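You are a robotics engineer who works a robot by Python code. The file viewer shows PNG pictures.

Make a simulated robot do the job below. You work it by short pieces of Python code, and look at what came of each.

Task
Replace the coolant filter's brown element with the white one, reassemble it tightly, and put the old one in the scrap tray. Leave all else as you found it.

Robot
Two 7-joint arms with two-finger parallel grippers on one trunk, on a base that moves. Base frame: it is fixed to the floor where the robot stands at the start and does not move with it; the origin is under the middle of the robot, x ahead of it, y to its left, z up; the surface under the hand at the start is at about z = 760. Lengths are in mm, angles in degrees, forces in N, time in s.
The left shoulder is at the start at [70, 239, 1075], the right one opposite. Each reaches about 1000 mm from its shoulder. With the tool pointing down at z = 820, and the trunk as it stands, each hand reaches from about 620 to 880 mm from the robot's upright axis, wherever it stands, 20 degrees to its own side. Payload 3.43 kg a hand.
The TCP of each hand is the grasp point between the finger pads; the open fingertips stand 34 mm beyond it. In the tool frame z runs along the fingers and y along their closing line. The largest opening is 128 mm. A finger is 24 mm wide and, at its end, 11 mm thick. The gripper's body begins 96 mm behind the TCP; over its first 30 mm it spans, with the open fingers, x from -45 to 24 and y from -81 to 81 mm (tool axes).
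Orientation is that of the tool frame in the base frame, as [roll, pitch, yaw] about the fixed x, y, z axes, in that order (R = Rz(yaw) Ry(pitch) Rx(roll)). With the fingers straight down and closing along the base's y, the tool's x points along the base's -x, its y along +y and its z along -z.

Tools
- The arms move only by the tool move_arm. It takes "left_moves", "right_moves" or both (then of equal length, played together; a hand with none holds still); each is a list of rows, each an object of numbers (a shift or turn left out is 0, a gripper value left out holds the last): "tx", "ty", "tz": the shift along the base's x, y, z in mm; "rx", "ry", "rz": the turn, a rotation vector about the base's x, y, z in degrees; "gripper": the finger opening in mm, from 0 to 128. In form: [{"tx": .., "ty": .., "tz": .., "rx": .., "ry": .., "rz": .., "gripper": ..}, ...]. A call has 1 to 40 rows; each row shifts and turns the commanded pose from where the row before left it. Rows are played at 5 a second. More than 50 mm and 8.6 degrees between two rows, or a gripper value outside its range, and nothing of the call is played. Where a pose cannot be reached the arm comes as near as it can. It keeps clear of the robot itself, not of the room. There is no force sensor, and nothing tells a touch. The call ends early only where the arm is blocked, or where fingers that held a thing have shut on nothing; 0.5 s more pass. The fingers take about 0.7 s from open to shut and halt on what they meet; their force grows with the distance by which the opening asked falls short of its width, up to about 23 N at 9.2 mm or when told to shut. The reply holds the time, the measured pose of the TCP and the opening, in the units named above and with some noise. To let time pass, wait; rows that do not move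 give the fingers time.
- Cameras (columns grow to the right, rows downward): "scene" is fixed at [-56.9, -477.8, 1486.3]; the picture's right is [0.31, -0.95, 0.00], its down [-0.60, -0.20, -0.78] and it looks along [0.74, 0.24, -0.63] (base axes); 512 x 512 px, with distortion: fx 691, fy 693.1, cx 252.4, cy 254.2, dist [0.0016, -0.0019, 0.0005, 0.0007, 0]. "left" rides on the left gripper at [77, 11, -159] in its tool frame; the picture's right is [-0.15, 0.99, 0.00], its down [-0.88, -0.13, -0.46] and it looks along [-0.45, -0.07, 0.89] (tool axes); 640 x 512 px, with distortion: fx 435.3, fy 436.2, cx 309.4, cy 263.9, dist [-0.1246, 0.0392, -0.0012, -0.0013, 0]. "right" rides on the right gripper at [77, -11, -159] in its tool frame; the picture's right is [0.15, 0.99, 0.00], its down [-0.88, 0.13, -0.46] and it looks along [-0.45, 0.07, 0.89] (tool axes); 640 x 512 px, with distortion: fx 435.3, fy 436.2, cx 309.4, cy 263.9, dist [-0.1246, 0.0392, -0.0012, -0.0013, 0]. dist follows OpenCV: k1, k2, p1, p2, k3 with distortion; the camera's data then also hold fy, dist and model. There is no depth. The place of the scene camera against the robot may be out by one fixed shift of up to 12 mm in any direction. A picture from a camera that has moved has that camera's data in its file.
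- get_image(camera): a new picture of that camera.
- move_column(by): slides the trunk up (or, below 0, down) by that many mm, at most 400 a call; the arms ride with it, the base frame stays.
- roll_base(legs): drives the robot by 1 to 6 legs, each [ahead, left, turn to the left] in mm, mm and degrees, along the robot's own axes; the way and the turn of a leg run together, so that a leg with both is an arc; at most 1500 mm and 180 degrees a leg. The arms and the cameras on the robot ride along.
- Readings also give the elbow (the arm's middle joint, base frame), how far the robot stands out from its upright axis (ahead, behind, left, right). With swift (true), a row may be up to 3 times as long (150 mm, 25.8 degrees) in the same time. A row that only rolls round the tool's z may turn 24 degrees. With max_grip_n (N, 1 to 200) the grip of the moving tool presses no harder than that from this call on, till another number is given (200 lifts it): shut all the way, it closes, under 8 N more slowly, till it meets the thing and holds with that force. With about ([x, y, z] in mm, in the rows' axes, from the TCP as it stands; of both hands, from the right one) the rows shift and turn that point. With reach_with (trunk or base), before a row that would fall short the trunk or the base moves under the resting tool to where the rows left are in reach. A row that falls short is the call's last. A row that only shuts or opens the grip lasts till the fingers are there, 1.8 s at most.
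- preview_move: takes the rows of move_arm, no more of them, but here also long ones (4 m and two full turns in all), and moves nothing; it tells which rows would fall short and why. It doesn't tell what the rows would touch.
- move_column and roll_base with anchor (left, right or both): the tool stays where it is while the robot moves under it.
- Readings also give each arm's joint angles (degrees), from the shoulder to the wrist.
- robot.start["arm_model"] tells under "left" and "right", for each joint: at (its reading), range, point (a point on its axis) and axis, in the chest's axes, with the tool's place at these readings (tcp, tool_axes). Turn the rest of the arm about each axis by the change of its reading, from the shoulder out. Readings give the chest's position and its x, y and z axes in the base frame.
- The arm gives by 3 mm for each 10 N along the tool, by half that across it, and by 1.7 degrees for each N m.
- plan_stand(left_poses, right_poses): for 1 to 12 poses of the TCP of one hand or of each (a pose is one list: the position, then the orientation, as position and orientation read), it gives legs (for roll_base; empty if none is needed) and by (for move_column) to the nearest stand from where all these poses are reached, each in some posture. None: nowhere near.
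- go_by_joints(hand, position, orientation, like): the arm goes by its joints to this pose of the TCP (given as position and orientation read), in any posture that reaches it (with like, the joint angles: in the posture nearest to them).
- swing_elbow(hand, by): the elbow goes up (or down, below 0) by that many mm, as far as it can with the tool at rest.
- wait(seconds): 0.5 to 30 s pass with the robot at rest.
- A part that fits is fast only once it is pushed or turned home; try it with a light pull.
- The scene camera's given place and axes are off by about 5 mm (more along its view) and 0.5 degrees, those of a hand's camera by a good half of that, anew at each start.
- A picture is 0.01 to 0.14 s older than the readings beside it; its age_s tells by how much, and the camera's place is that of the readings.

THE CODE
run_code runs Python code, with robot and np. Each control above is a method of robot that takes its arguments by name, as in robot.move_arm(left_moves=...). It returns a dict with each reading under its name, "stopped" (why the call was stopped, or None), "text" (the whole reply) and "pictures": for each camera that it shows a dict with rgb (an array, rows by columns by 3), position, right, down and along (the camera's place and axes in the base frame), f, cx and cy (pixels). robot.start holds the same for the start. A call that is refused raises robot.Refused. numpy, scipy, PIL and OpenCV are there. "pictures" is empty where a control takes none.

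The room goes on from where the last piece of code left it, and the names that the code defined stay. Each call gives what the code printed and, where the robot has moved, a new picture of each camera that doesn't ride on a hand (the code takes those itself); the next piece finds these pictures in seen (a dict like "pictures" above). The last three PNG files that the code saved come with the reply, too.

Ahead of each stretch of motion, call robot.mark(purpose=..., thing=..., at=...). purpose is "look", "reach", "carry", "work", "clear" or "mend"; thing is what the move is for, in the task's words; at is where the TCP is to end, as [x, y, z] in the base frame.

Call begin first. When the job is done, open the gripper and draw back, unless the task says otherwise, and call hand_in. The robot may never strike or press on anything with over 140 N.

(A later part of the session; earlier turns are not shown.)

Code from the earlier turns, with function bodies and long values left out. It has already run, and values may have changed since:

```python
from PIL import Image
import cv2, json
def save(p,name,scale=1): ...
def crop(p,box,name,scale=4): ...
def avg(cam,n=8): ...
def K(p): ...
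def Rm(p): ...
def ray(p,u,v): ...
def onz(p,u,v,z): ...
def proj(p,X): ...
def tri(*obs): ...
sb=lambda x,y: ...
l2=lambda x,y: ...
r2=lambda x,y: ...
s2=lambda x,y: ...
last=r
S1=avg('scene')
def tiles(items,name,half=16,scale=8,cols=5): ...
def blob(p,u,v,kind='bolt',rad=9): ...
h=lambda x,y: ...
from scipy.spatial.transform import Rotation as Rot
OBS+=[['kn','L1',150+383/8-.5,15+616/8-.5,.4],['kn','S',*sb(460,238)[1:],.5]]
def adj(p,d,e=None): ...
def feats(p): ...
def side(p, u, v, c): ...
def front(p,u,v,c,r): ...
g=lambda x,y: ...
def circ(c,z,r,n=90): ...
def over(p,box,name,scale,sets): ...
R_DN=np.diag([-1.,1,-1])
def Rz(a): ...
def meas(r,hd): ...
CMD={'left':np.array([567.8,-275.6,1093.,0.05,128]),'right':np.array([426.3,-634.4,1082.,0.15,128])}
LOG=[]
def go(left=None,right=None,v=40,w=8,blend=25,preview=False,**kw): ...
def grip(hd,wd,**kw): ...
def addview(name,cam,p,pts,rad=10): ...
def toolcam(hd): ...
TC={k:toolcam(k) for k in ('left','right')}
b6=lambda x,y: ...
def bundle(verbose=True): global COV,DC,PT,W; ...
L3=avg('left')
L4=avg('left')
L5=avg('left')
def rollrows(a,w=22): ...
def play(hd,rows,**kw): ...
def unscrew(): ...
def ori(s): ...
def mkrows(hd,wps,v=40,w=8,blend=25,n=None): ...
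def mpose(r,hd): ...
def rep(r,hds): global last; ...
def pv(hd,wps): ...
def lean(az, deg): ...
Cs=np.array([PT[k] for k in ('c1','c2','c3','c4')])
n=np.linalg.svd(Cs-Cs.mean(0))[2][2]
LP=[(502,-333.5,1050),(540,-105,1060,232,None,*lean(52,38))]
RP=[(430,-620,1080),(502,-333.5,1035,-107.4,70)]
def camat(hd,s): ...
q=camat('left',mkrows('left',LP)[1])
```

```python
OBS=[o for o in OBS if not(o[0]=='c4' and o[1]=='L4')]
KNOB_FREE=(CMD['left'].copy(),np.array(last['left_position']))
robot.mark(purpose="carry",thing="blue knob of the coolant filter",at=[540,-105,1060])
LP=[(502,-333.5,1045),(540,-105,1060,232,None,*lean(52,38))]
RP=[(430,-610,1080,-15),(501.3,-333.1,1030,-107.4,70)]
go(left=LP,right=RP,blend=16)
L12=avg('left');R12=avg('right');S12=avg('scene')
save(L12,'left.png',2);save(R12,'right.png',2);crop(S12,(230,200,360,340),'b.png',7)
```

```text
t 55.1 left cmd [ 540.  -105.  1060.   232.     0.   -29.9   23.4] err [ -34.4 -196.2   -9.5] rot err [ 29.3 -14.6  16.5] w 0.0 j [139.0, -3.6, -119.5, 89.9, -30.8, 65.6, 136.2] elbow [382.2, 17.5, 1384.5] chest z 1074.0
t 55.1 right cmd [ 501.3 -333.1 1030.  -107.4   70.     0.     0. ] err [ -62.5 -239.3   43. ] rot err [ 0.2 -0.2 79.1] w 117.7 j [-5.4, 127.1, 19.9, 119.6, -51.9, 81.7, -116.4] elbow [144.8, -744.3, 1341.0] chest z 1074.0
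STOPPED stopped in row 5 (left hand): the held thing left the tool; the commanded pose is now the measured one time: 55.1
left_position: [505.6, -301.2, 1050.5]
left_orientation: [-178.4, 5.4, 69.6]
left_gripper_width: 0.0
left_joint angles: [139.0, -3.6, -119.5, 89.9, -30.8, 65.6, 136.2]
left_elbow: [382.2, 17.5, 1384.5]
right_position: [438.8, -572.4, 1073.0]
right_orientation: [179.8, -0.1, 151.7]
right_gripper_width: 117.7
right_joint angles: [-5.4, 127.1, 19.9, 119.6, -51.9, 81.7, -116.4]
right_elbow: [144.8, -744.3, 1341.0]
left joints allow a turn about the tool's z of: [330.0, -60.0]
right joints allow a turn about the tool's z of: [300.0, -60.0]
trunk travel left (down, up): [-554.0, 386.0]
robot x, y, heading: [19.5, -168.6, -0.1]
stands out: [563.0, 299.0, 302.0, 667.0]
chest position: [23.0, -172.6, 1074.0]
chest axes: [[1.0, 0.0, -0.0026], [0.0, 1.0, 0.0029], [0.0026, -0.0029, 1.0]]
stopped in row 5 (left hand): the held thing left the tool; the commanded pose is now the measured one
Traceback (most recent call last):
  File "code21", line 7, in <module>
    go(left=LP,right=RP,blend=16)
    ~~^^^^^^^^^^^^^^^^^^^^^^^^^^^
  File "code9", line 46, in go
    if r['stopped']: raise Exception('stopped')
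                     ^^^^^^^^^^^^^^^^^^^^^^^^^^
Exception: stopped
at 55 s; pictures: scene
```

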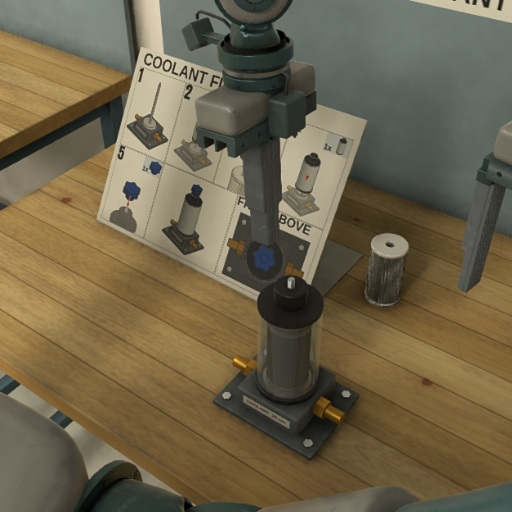

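```python
L12=avg('left');R12=avg('right');S12=avg('scene')
save(L12,'left.png',2);save(R12,'right.png',2);save(S12,'scene.png',2)
```

```text
at 58 s; pictures: left.png, right.png, scene.png
```

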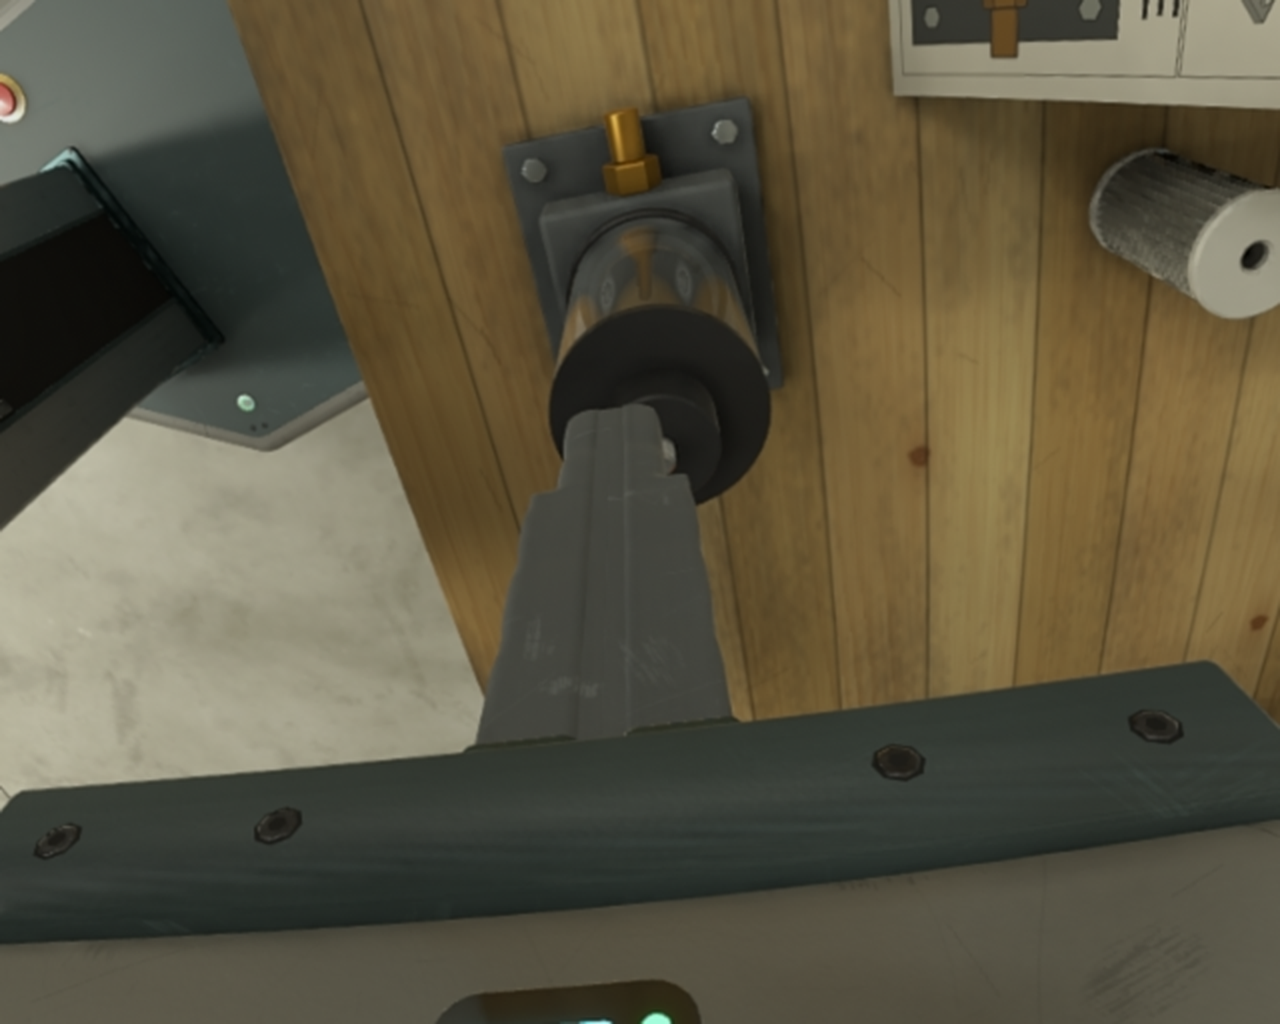

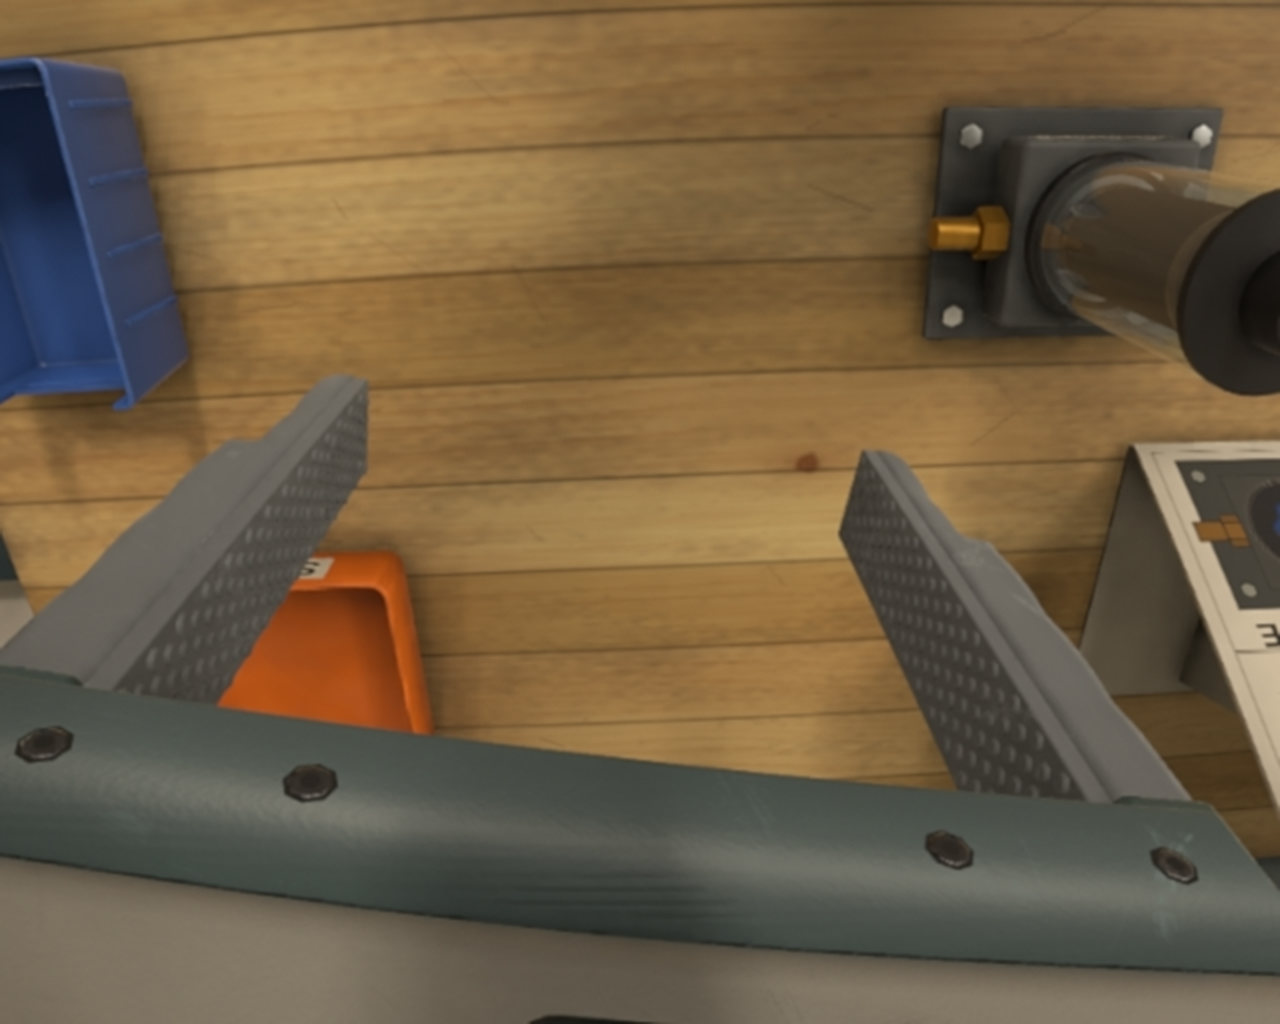

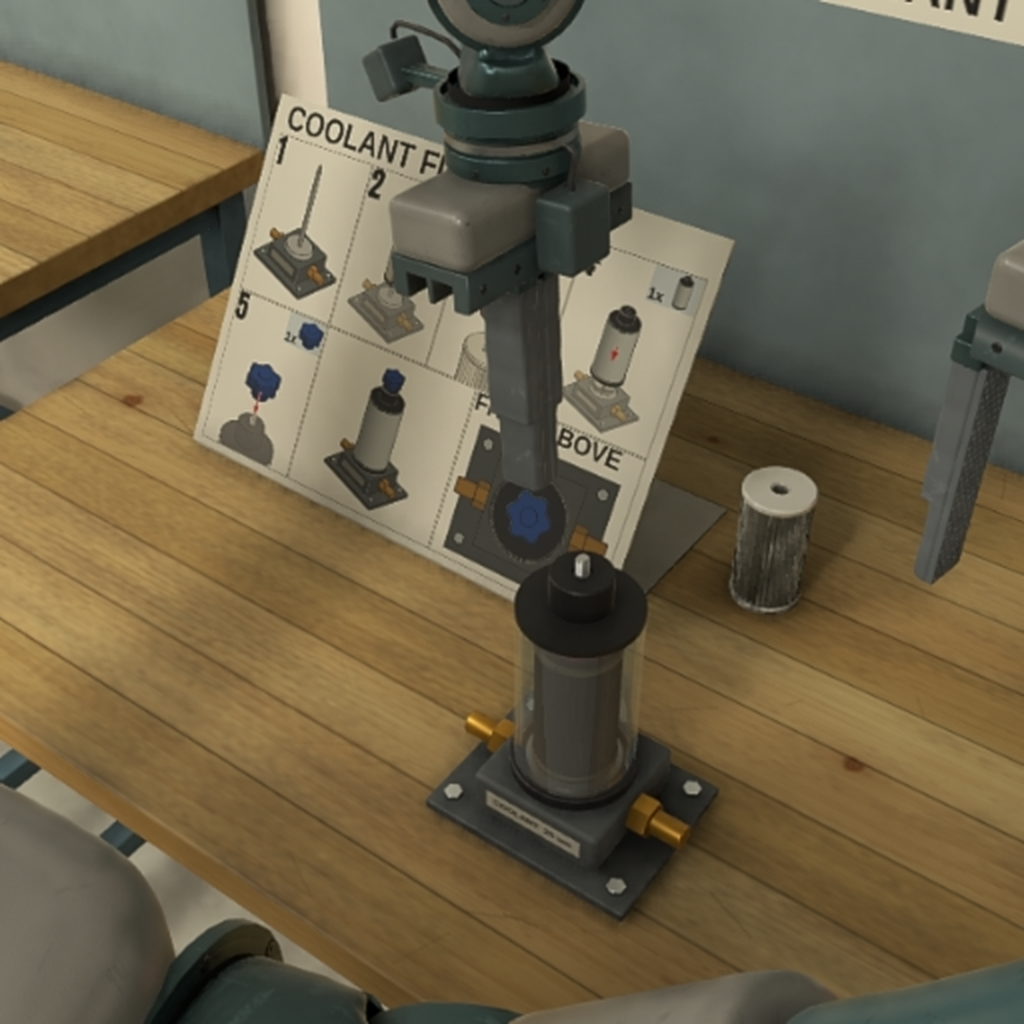

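```python
S13=avg('scene');L13=avg('left');R13=avg('right')
d=np.abs(S13['rgb'].astype(float)-S1['rgb']);Image.fromarray(np.clip(d*4,0,255).astype(np.uint8)).resize((1024,1024)).save('a.png')
for a,b in ((S12,S13),(L12,L13),(R12,R13)):
    d=cv2.GaussianBlur(np.abs(a['rgb'].astype(np.float32)-b['rgb']).sum(2),(0,0),2);print(d.max(),np.unravel_index(d.argmax(),d.shape))
    x=b['rgb'].astype(float);m=((x[...,2]>1.6*x[...,0]+5)&(x[...,2]>1.25*x[...,1])).astype(np.uint8)
    print(cv2.connectedComponentsWithStats(m)[2][1:])
crop(R13,(0,20,120,220),'b.png',5)
for k in ('left',): print(mkrows.__name__, [ {a:round(b,1) for a,b in q.items()} for q in (lambda: (CMD.__setitem__('left',KNOB_FREE[0].copy()),mkrows('left',LP,blend=16,n=16)[0])[1])()[:6]])
```

```text
1.641141 (np.int64(47), np.int64(511))
[[152 163   8   7  38]
 [127 184  11  10  82]
 [195 187   4   3  11]
 [255 247  19  23 283]]
8.349692 (np.int64(231), np.int64(50))
[]
2.442478 (np.int64(259), np.int64(587))
[[   0   30   83  174 8006]
 [ 639  262    1    2    2]]
mkrows [{'tx': 0.0, 'ty': 0.0, 'tz': 7.4, 'rx': 0.0, 'ry': 0.0, 'rz': 0.0}, {'tx': 0.0, 'ty': 0.0, 'tz': 14.8, 'rx': 0.0, 'ry': 0.0, 'rz': 0.0}, {'tx': 1.1, 'ty': 6.9, 'tz': 16.1, 'rx': -0.9, 'ry': 0.7, 'rz': -0.6}, {'tx': 3.0, 'ty': 17.8, 'tz': 3.1, 'rx': -2.4, 'ry': 1.8, 'rz': -1.6}, {'tx': 3.0, 'ty': 18.2, 'tz': 1.2, 'rx': -2.5, 'ry': 1.7, 'rz': -1.6}, {'tx': 3.0, 'ty': 18.2, 'tz': 1.2, 'rx': -2.5, 'ry': 1.7, 'rz': -1.6}]
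at 58 s; pictures: a.png, b.png
```

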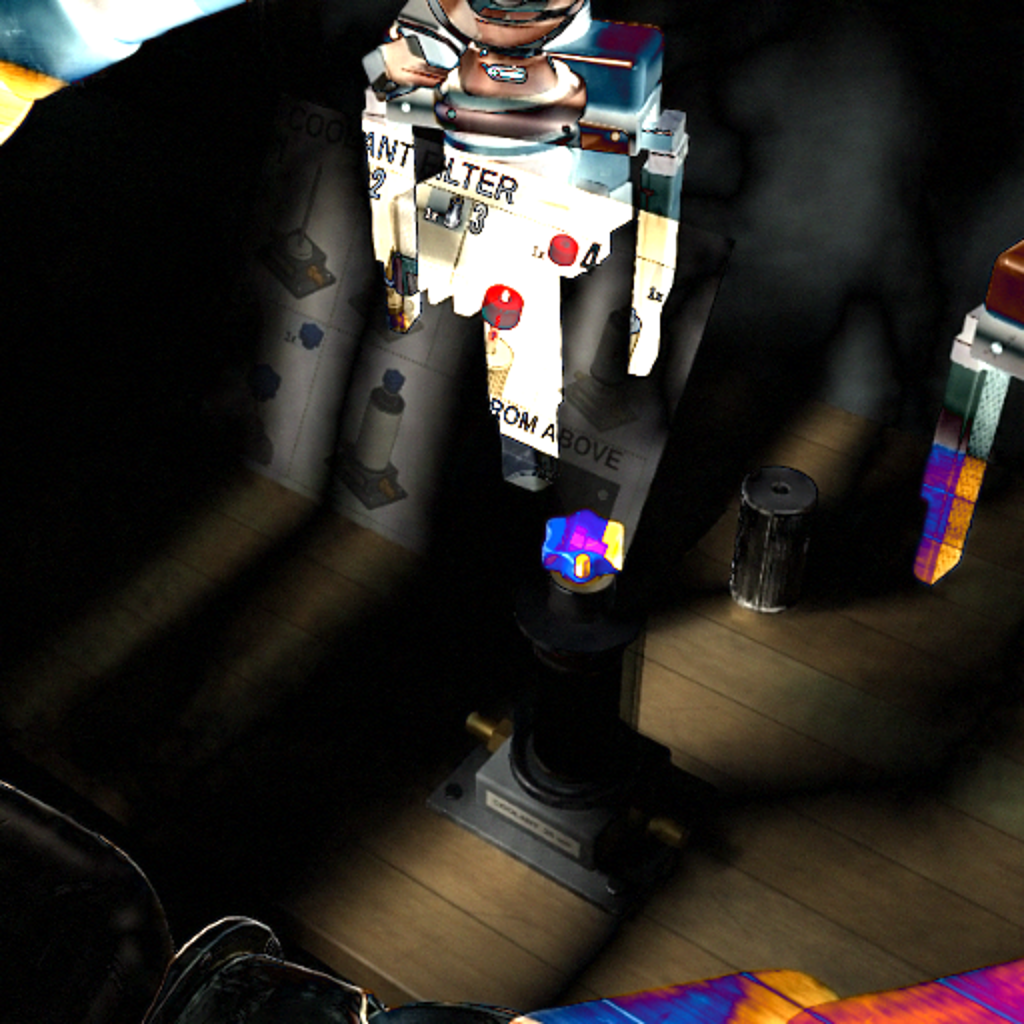

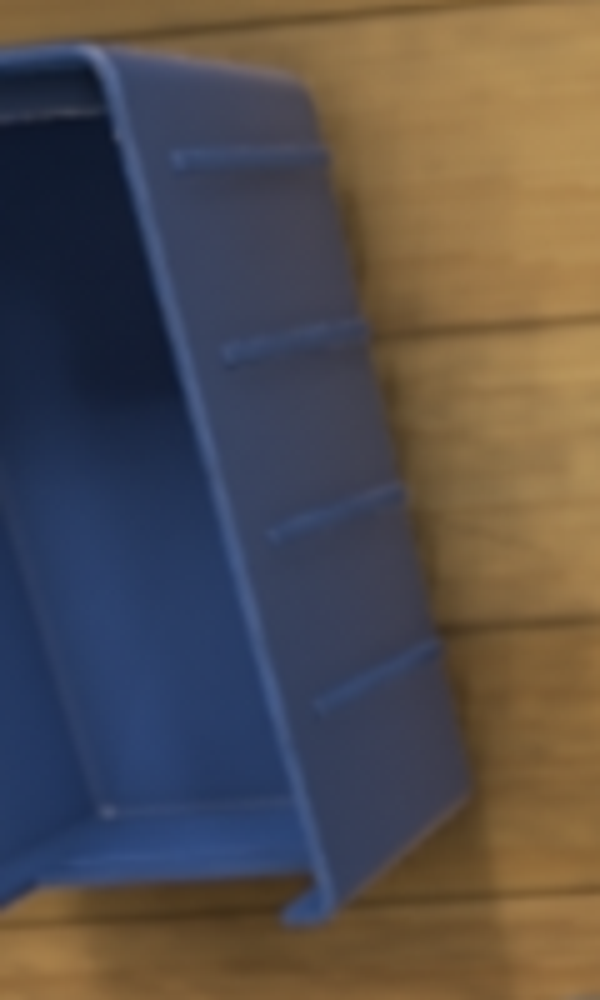

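```python
def sync(hd,psi0):
    p,R=mpose(last,hd);M=Rot.from_matrix(R@R_DN.T);z=M.apply([0,0,1]);ax=np.cross([0,0,1],z);t=ax/np.linalg.norm(ax)*np.arccos(z[2])
    psi=np.degrees((Rot.from_rotvec(t).inv()*M).as_rotvec()[2]);psi+=360*round((psi0-psi)/360)
    CMD[hd]=np.r_[p,psi,CMD[hd][4],np.degrees(t[:2])];print(hd,CMD[hd])
sync('left',250);sync('right',-28);CMD['right'][4]=117.7
print('bin corner before/after',onz(W['R1'],*h(283,168),758),onz(adj(R13,DC['right']),*h(188,358),758))
robot.mark(purpose="mend",thing="blue knob of the coolant filter",at=[520,200,1150])
go(left=[(520,200,1150,170,128,0,0)],right=[(400,-850,1150,-107.4,128,0,0)])
def look(tag=''):
    global LL,RR,SS
    LL=avg('left',3);RR=avg('right',3);SS=avg('scene',3)
    for nm,b in (('left',LL),('right',RR)):
        x=b['rgb'].astype(float);m=((x[...,2]>1.6*x[...,0]+5)&(x[...,2]>1.25*x[...,1])).astype(np.uint8)
        print(nm,cv2.connectedComponentsWithStats(m)[2][1:].tolist());save(b,nm+'.png',2)
look()
```

```text
left [ 505.6 -301.2 1050.5  249.5    0.    -4.5    3.4]
right [ 438.8 -572.4 1073.   -28.3   70.     0.2   -0. ]
bin corner before/after [ 403.8 -815.2  758. ] [ 406.5 -816.4  758. ]
t 61.3 left cmd [ 520.  200. 1150.  170.  128.    0.    0.] err [ 0.1  2.3 -0.7] rot err [ 0.1 -0.   0.2] w 128.1 j [142.7, 54.7, -114.1, 100.1, -57.9, 104.9, 33.5] elbow [267.1, 402.0, 1283.1] chest z 1074.9
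t 61.3 right cmd [ 400.  -850.  1150.  -107.4  128.     0.     0. ] err [ 1.   1.2 -1.4] rot err [0.1 0.1 0. ] w 127.5 j [10.0, 126.6, -9.2, 82.6, -54.5, 96.9, -84.1] elbow [78.9, -755.0, 1325.6] chest z 1074.9
left [[52, 326, 6, 5, 17]]
right [[161, 76, 151, 108, 12904]]
at 61 s; pictures: scene, left.png, right.png
```

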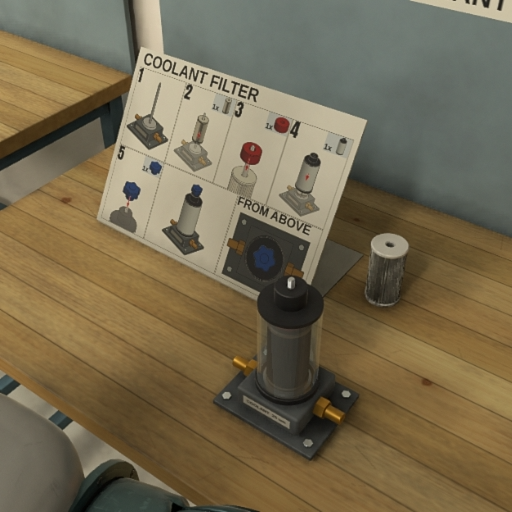

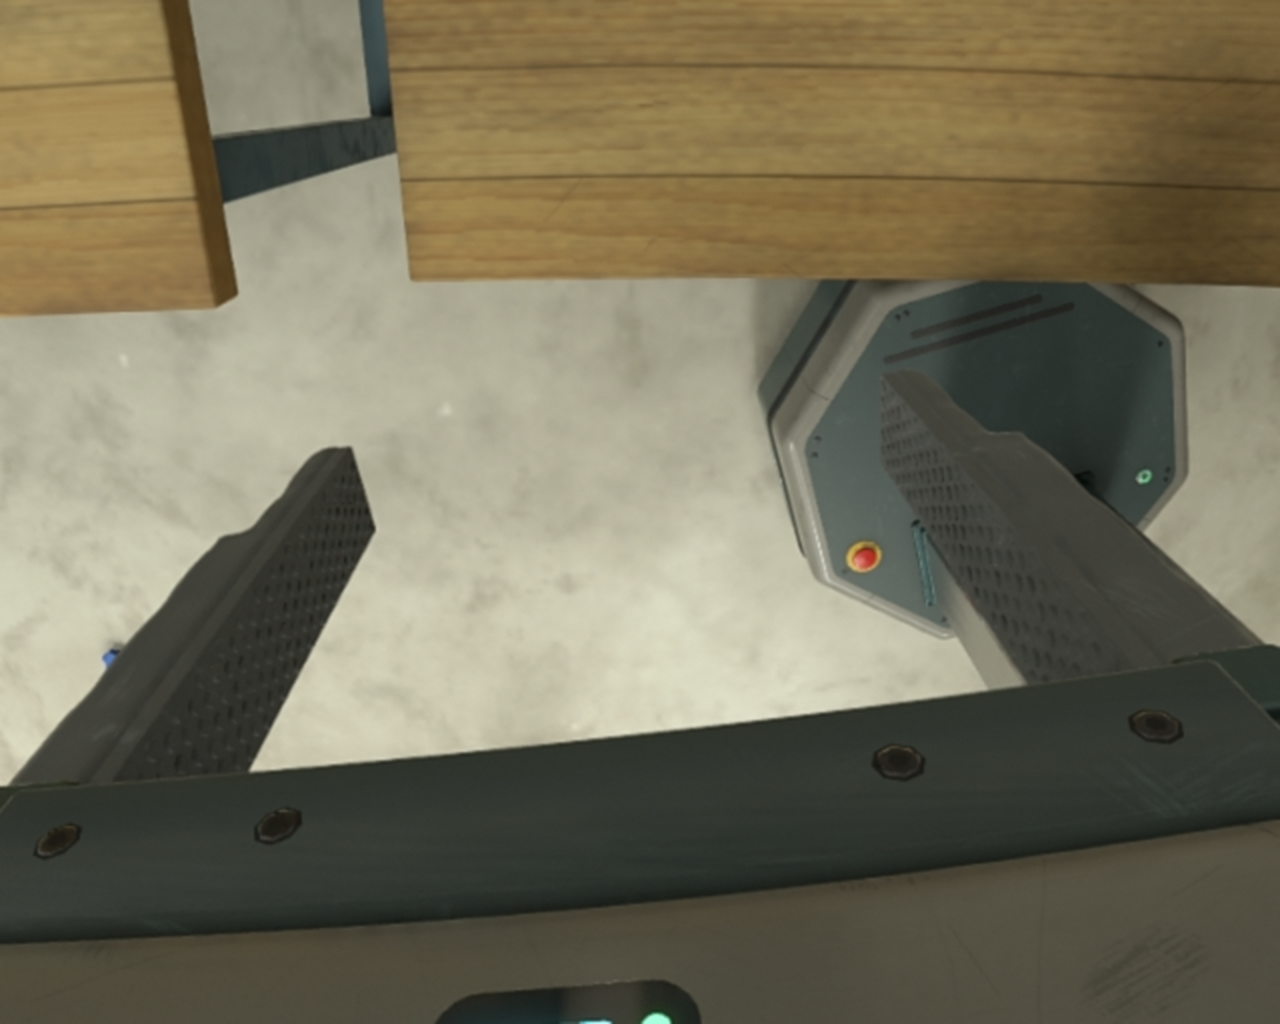

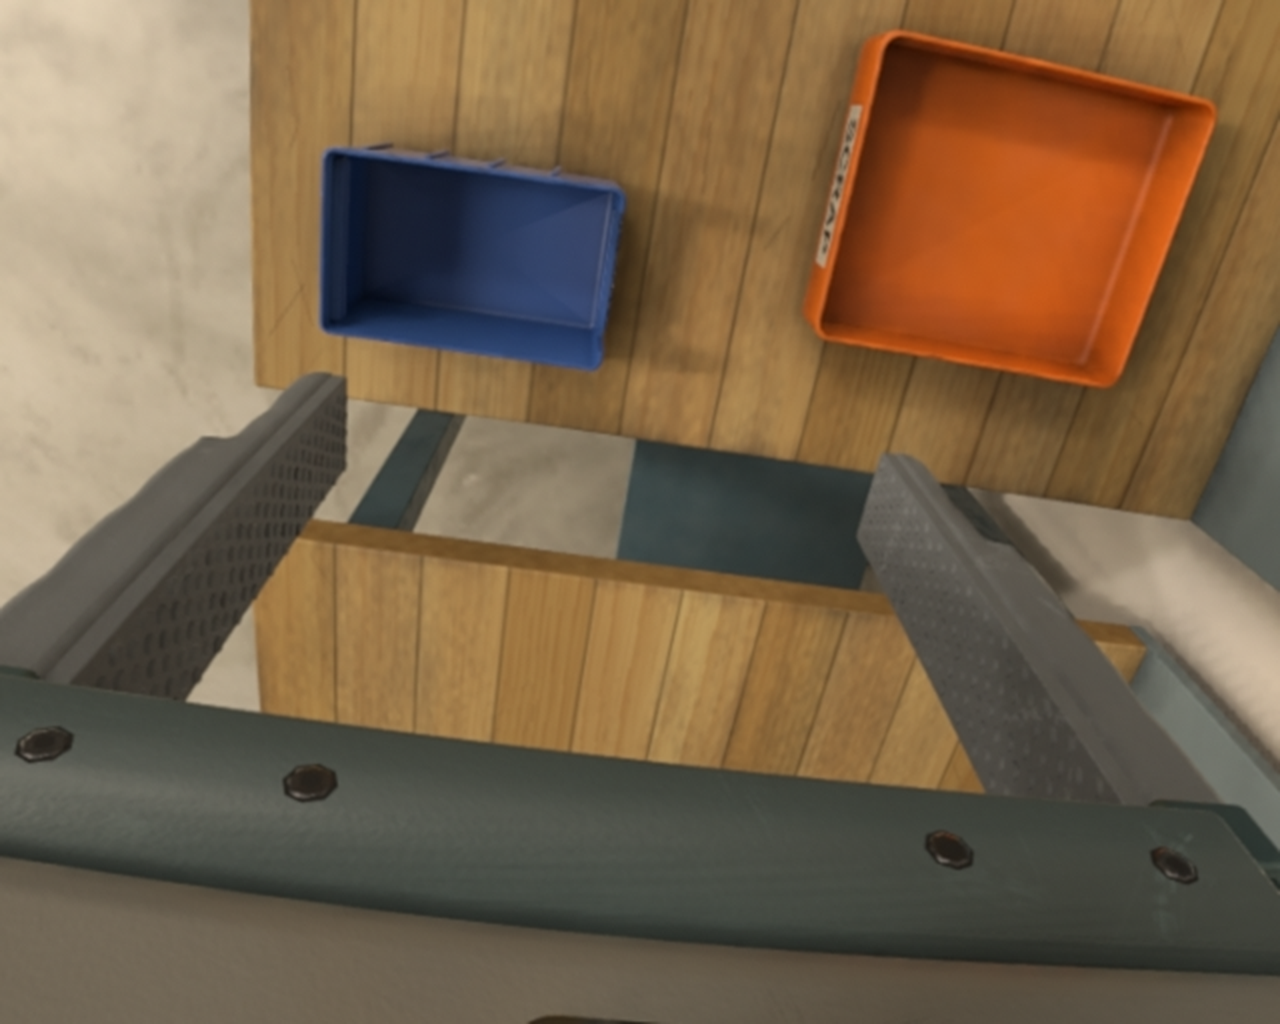

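```python
L14,R14=LL,RR
q=adj(L14,DC['left']);KF=onz(q,57,329,15);print('knob',KF)
print('own table corner',onz(q,*h(412,281),758),'other table',onz(q,*h(216,306),758),onz(q,*h(0,315),758),'leg',onz(q,*h(385,130),130))
q=adj(R14,DC['right']);T=[onz(q,*h(*u),798) for u in [(887,33),(1217,103),(1113,387),(818,337)]];print('tray',T,np.mean(T,0));TRAY=np.mean(T,0)
print('bin',[onz(q,*h(*u),830) for u in [(324,150),(625,185),(600,370),(320,330)]])
print(robot.plan_stand(left_poses=[[float(KF[0]),float(KF[1]),38,180,0,-90],[float(KF[0]),float(KF[1]),200,180,0,-90]]))
crop(L14,(20,300,100,360),'a.png',10)
```

```text
knob [   1.9 1376.4   15. ]
own table corner [535.6 334.3 758. ] other table [563.6 463.  758. ] [609.7 609.5 758. ] leg [654.7 470.1 130. ]
tray [array([ 560.6, -755.9,  798. ]), array([ 748.3, -812.4,  798. ]), array([ 698.6, -973.7,  798. ]), array([ 511.8, -915.9,  798. ])] [ 629.8 -864.5  798. ]
bin [array([ 259.6, -767.2,  830. ]), array([ 411.1, -810.7,  830. ]), array([ 381.8, -907.3,  830. ]), array([ 230.2, -858.9,  830. ])]
{'stopped': None, 'text': 'legs: [[0.0, 825.0, 0.0]]\nby: -500.0', 'legs': [[0.0, 825.0, 0.0]], 'by': -500.0, 'pictures': {}}
at 61 s; pictures: scene, a.png
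```

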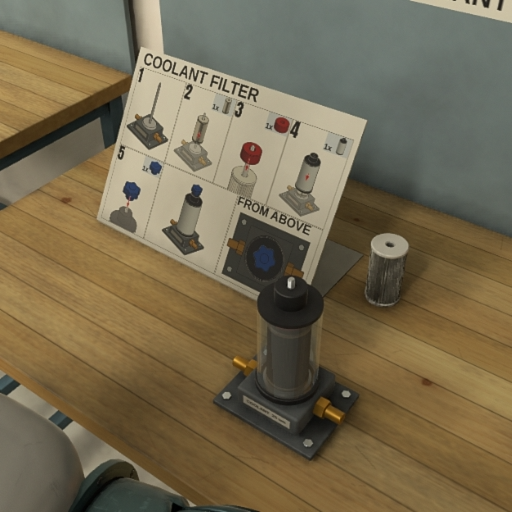

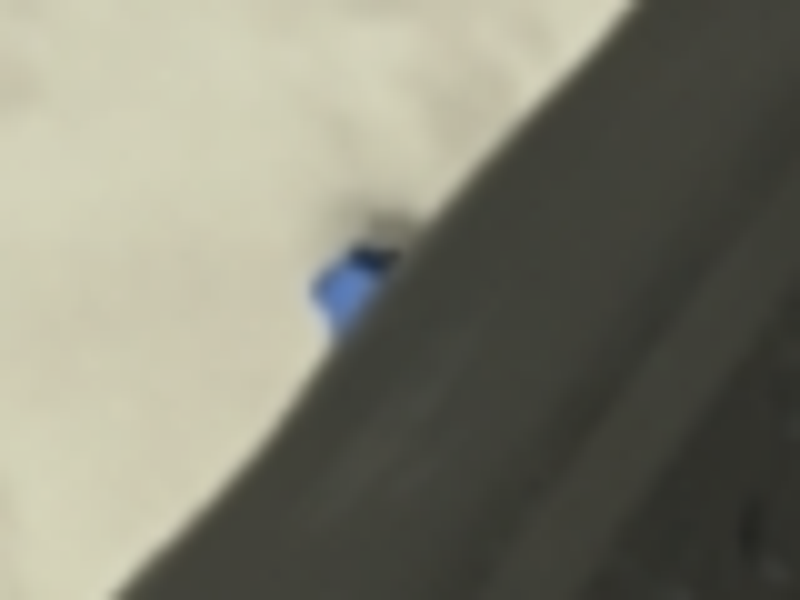

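```python
HOME=last['robot x, y, heading']
def drive(legs):
    global last
    r=robot.roll_base(legs=legs);last=r;print(r['stopped'],r['robot x, y, heading'],r['time'])
    for hd in CMD: sync(hd,CMD[hd][3]+sum(l[2] for l in legs))
def column(by):
    global last
    r=robot.move_column(by=by);last=r;print(r['stopped'],r['trunk travel left (down, up)'],r['time'])
    for hd in CMD: CMD[hd][2]+=by
    rep(r,CMD)
robot.mark(purpose="mend",thing="blue knob of the coolant filter",at=[2,1376,40])
drive([[-130,850,0]])
look()
```

```text
None [-105.3, 671.6, -0.1] 66.2
left [ 391.5 1043.3 1148.4  170.1  128.     0.1   -0. ]
right [ 271.    -6.2 1149.  -107.4  128.    -0.2   -0.2]
left [[244, 231, 12, 12, 107]]
right [[634, 249, 6, 20, 63]]
at 66 s; pictures: scene, left.png, right.png
```

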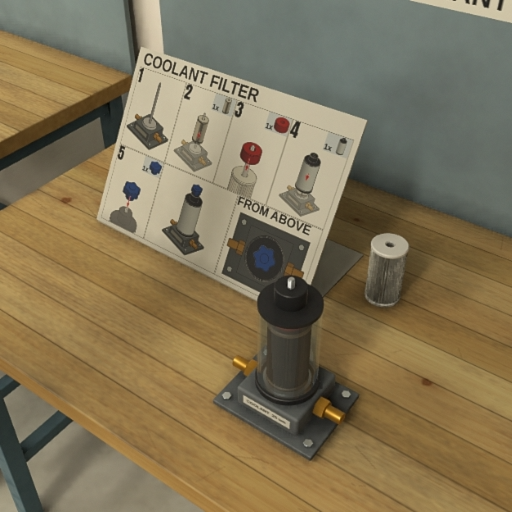

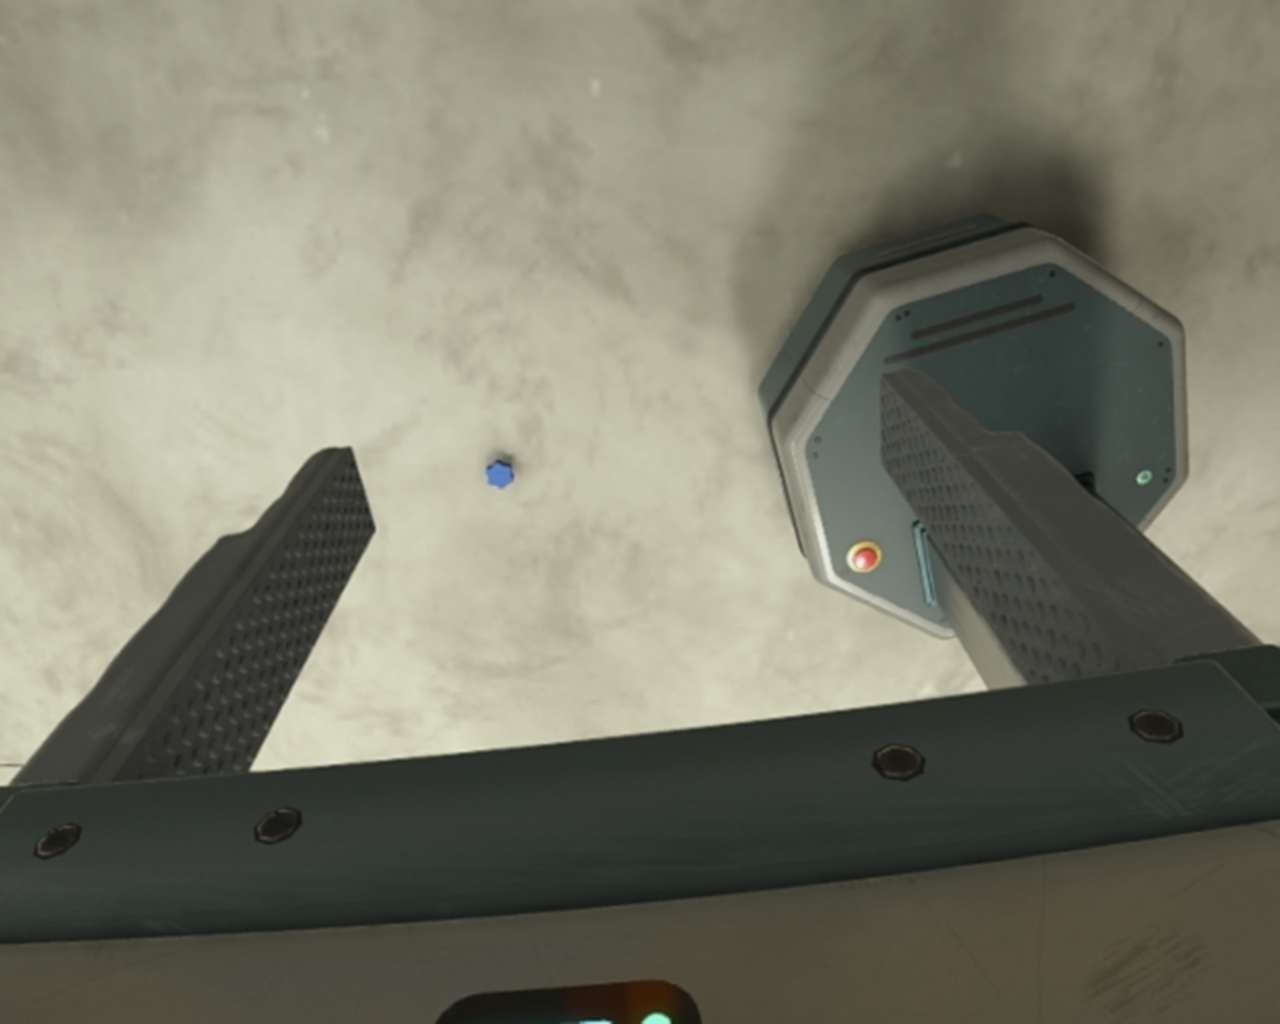

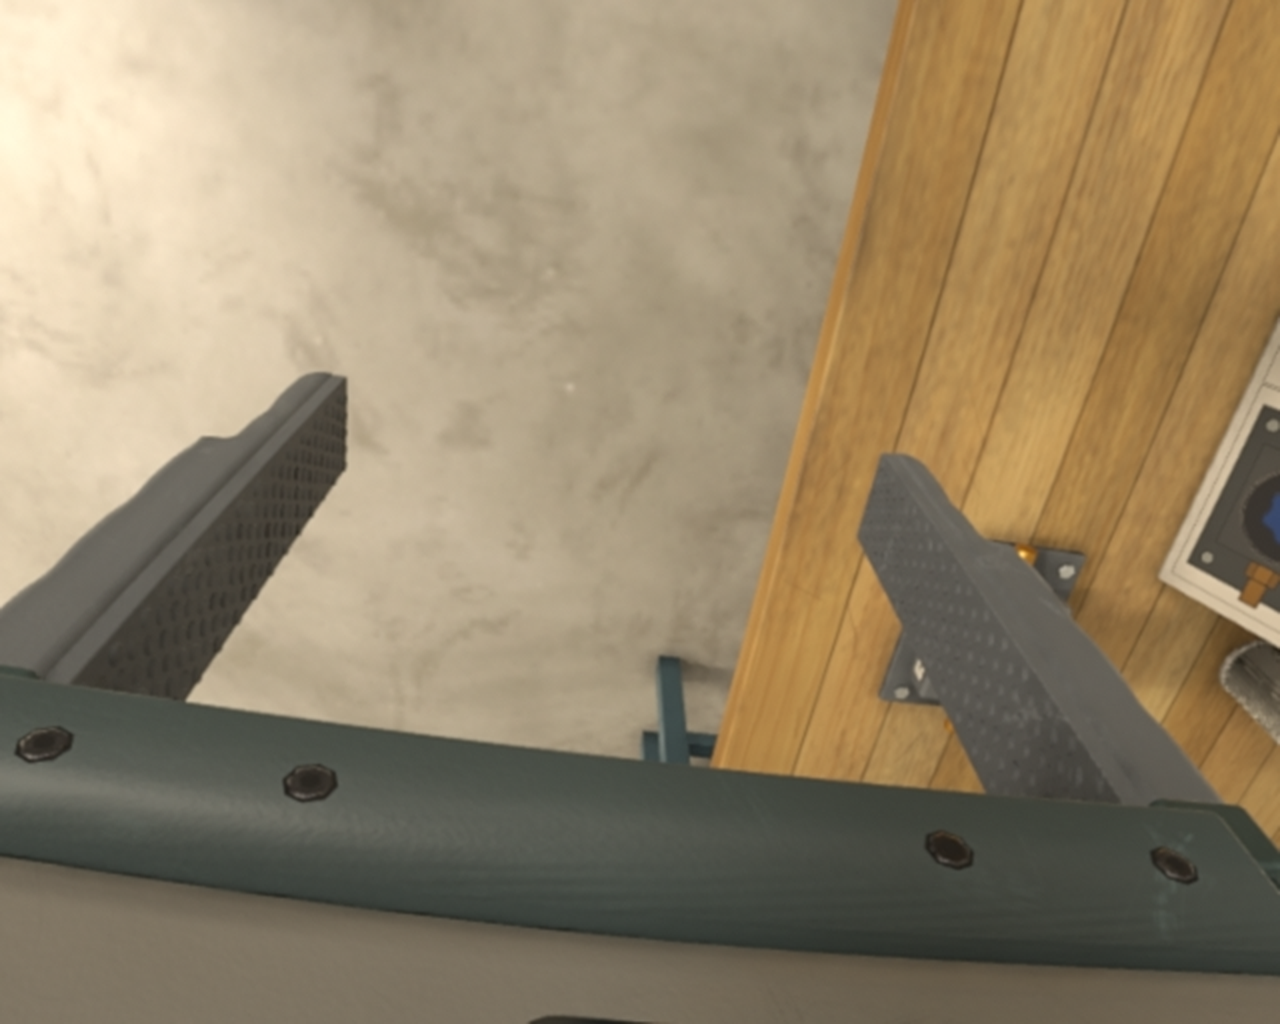

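```python
L15=LL
KF=onz(adj(L15,DC['left']),249.5,236.5,25);print(KF)
go(left=[(330,1290,950,165),(KF[0]+10,KF[1],700,160,90,0,0)],right=[(170,20,1150,-107.4,128,0,0)],v=48,blend=150)
column(-400);column(-130)
look()
```

```text
[  -3.9 1376.4   25. ]
t 70.8 left cmd [   6.1 1376.4  700.   160.    90.     0.     0. ] err [ 0.2 -0.3  0.1] rot err [0.1 0.1 0.1] w 91.5 j [108.7, 134.9, -113.9, 112.4, -106.2, 85.7, -38.9] elbow [-300.6, 1236.5, 968.0] chest z 1073.0
t 70.8 right cmd [ 170.    20.  1150.  -107.4  128.     0.     0. ] err [-1.7  0.7  1.1] rot err [-0.2 -0.2  0. ] w 127.5 j [32.0, 129.4, -22.4, 97.5, -55.2, 99.6, -80.8] elbow [-155.2, 93.6, 1311.4] chest z 1073.0
None [-155.0, 785.0] 76.2
t 76.2 left cmd [   6.1 1376.4  300.   160.    90.     0.     0. ] err [2. 2. 1.] rot err [0.1 0.1 0.1] w 91.5 j [108.9, 134.9, -114.1, 112.3, -106.4, 85.7, -38.9] elbow [-302.0, 1238.9, 573.5] chest z 674.8
t 76.2 right cmd [ 170.    20.   750.  -107.4  128.     0.     0. ] err [-2.5  1.1  1. ] rot err [-0.2 -0.2  0. ] w 127.5 j [31.9, 129.6, -22.6, 97.6, -55.1, 99.2, -80.8] elbow [-153.8, 101.7, 914.9] chest z 674.8
None [-25.0, 915.0] 78.2
t 78.2 left cmd [   6.1 1376.4  170.   160.    90.     0.     0. ] err [2.2 1.  0.8] rot err [0.2 0.  0.1] w 91.5 j [108.9, 134.9, -113.8, 112.4, -106.3, 85.9, -38.9] elbow [-299.1, 1236.5, 439.2] chest z 544.4
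t 78.2 right cmd [ 170.    20.   620.  -107.4  128.     0.     0. ] err [-1.3  0.9  3.4] rot err [-0.2 -0.2  0. ] w 127.5 j [31.8, 129.6, -22.4, 97.3, -55.0, 99.5, -81.0] elbow [-153.3, 94.8, 783.9] chest z 544.4
left [[288, 155, 62, 60, 2525]]
right []
at 78 s; pictures: scene, left.png, right.png
```

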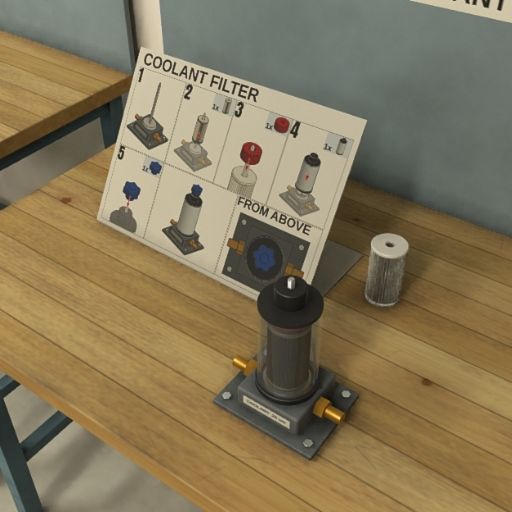

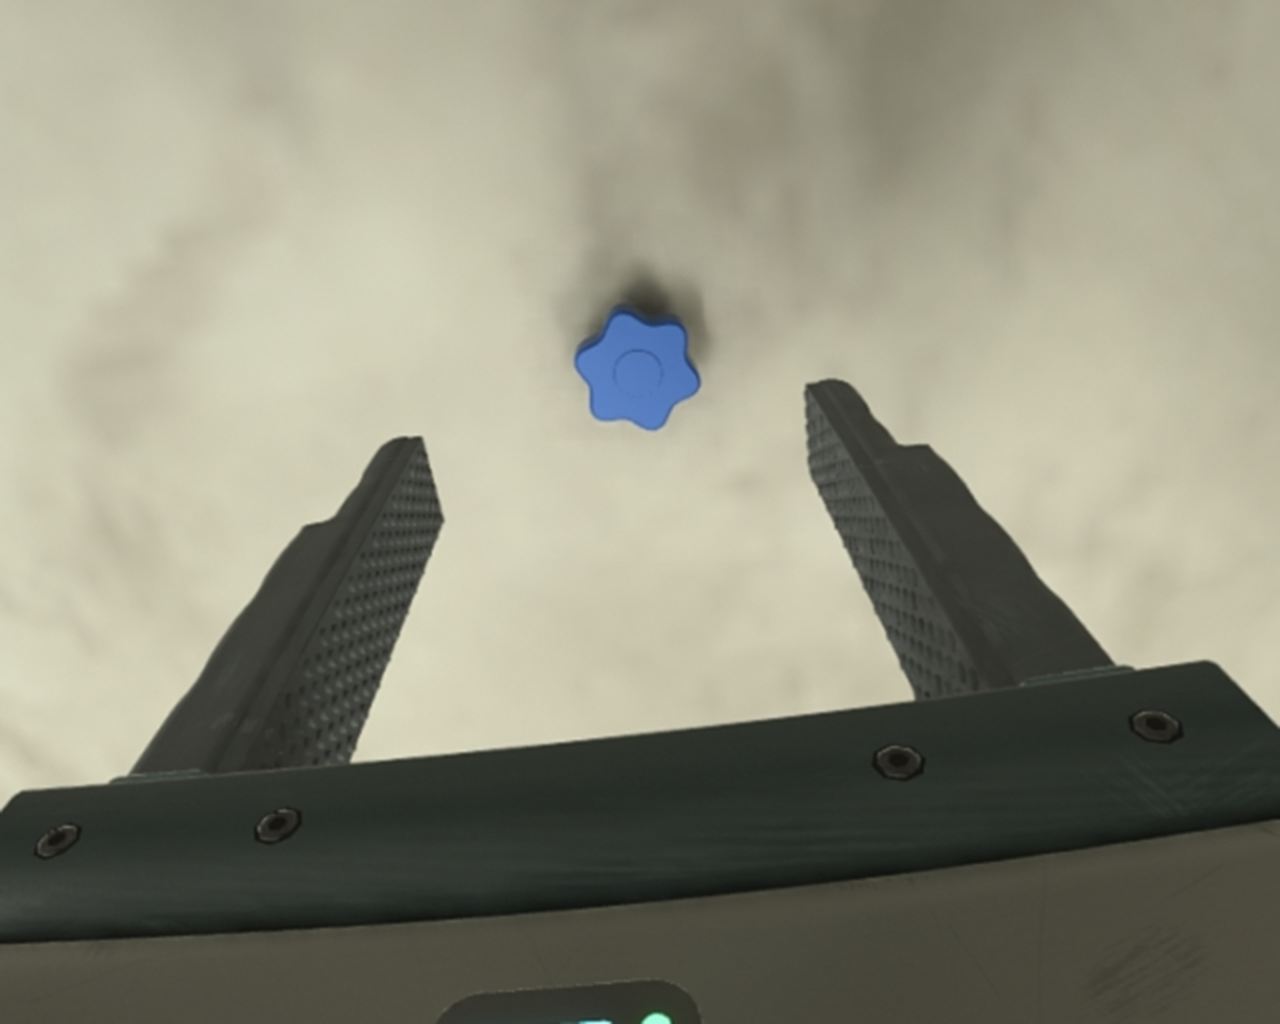

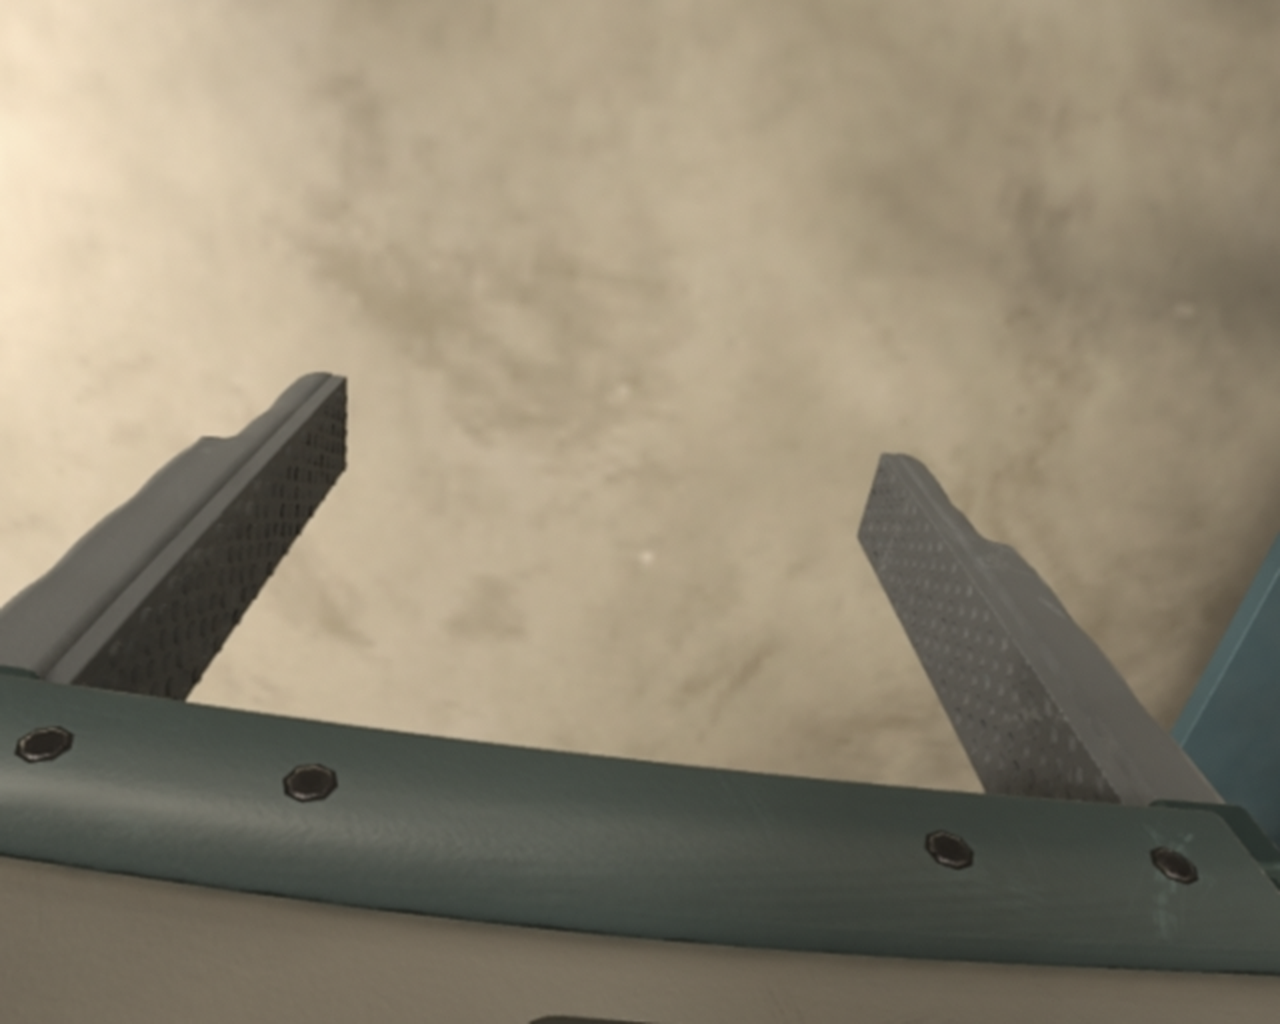

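```python
def knobfit(q,zt):
    x=q['rgb'].astype(float);m=((x[...,2]>1.5*x[...,0]+5)&(x[...,2]>1.2*x[...,1])).astype(np.uint8)
    c=max(cv2.findContours(m,cv2.RETR_EXTERNAL,cv2.CHAIN_APPROX_NONE)[0],key=len)[:,0]
    X=np.array([onz(q,u,v,zt-7)[:2] for u,v in c]);M=cv2.moments(X.astype(np.float32));ce=np.array([M['m10'],M['m01']])/M['m00']
    a=np.arctan2(*(X-ce).T[::-1]);r=np.linalg.norm(X-ce,axis=1)
    A=np.c_[np.ones(len(a)),np.cos(6*a),np.sin(6*a),np.cos(2*a),np.sin(2*a)];k=np.linalg.lstsq(A,r,rcond=None)[0]
    return ce,k[0],np.degrees(np.arctan2(k[2],k[1]))/6
print('ref',knobfit(W['L2'],985.7),knobfit(W['L1'],985.7))
q=adj(LL,DC['left']);ce,r0,an=knobfit(q,27.5);print(ce,r0,an,onz(q,*h(638,373),27.5))
psi=an+60*round((160-an)/60);print(psi)
go(left=[(ce[0]-1,ce[1]-.5,75,psi,70)],v=30)
q=adj(avg('left'),DC['left']);print(knobfit(q,27.5));crop(q,(190,150,430,290),'b.png',6)
```

```text
ref (array([ 501.2, -333.4]), np.float64(22.427631177925374), np.float64(12.341509546428005)) (array([ 501.5, -333.5]), np.float64(22.38619566589269), np.float64(12.621846250106474))
[  -7.2 1378.6] 21.12524524734903 -10.640567947632794 [  -6.  1378.    27.5]
169.3594320523672
t 79.9 left cmd [  -8.2 1378.1   75.   169.4   70.     0.     0. ] err [1.7 0.5 0. ] rot err [-0.5  0.1  0. ] w 69.4 j [115.8, 136.8, -127.5, 104.8, -113.1, 77.5, -33.9] elbow [-293.6, 1226.3, 398.9] chest z 544.7
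(array([  -8.9, 1379.2]), np.float64(21.411089443923952), np.float64(-10.431454835118746))
at 80 s; pictures: scene, b.png
```

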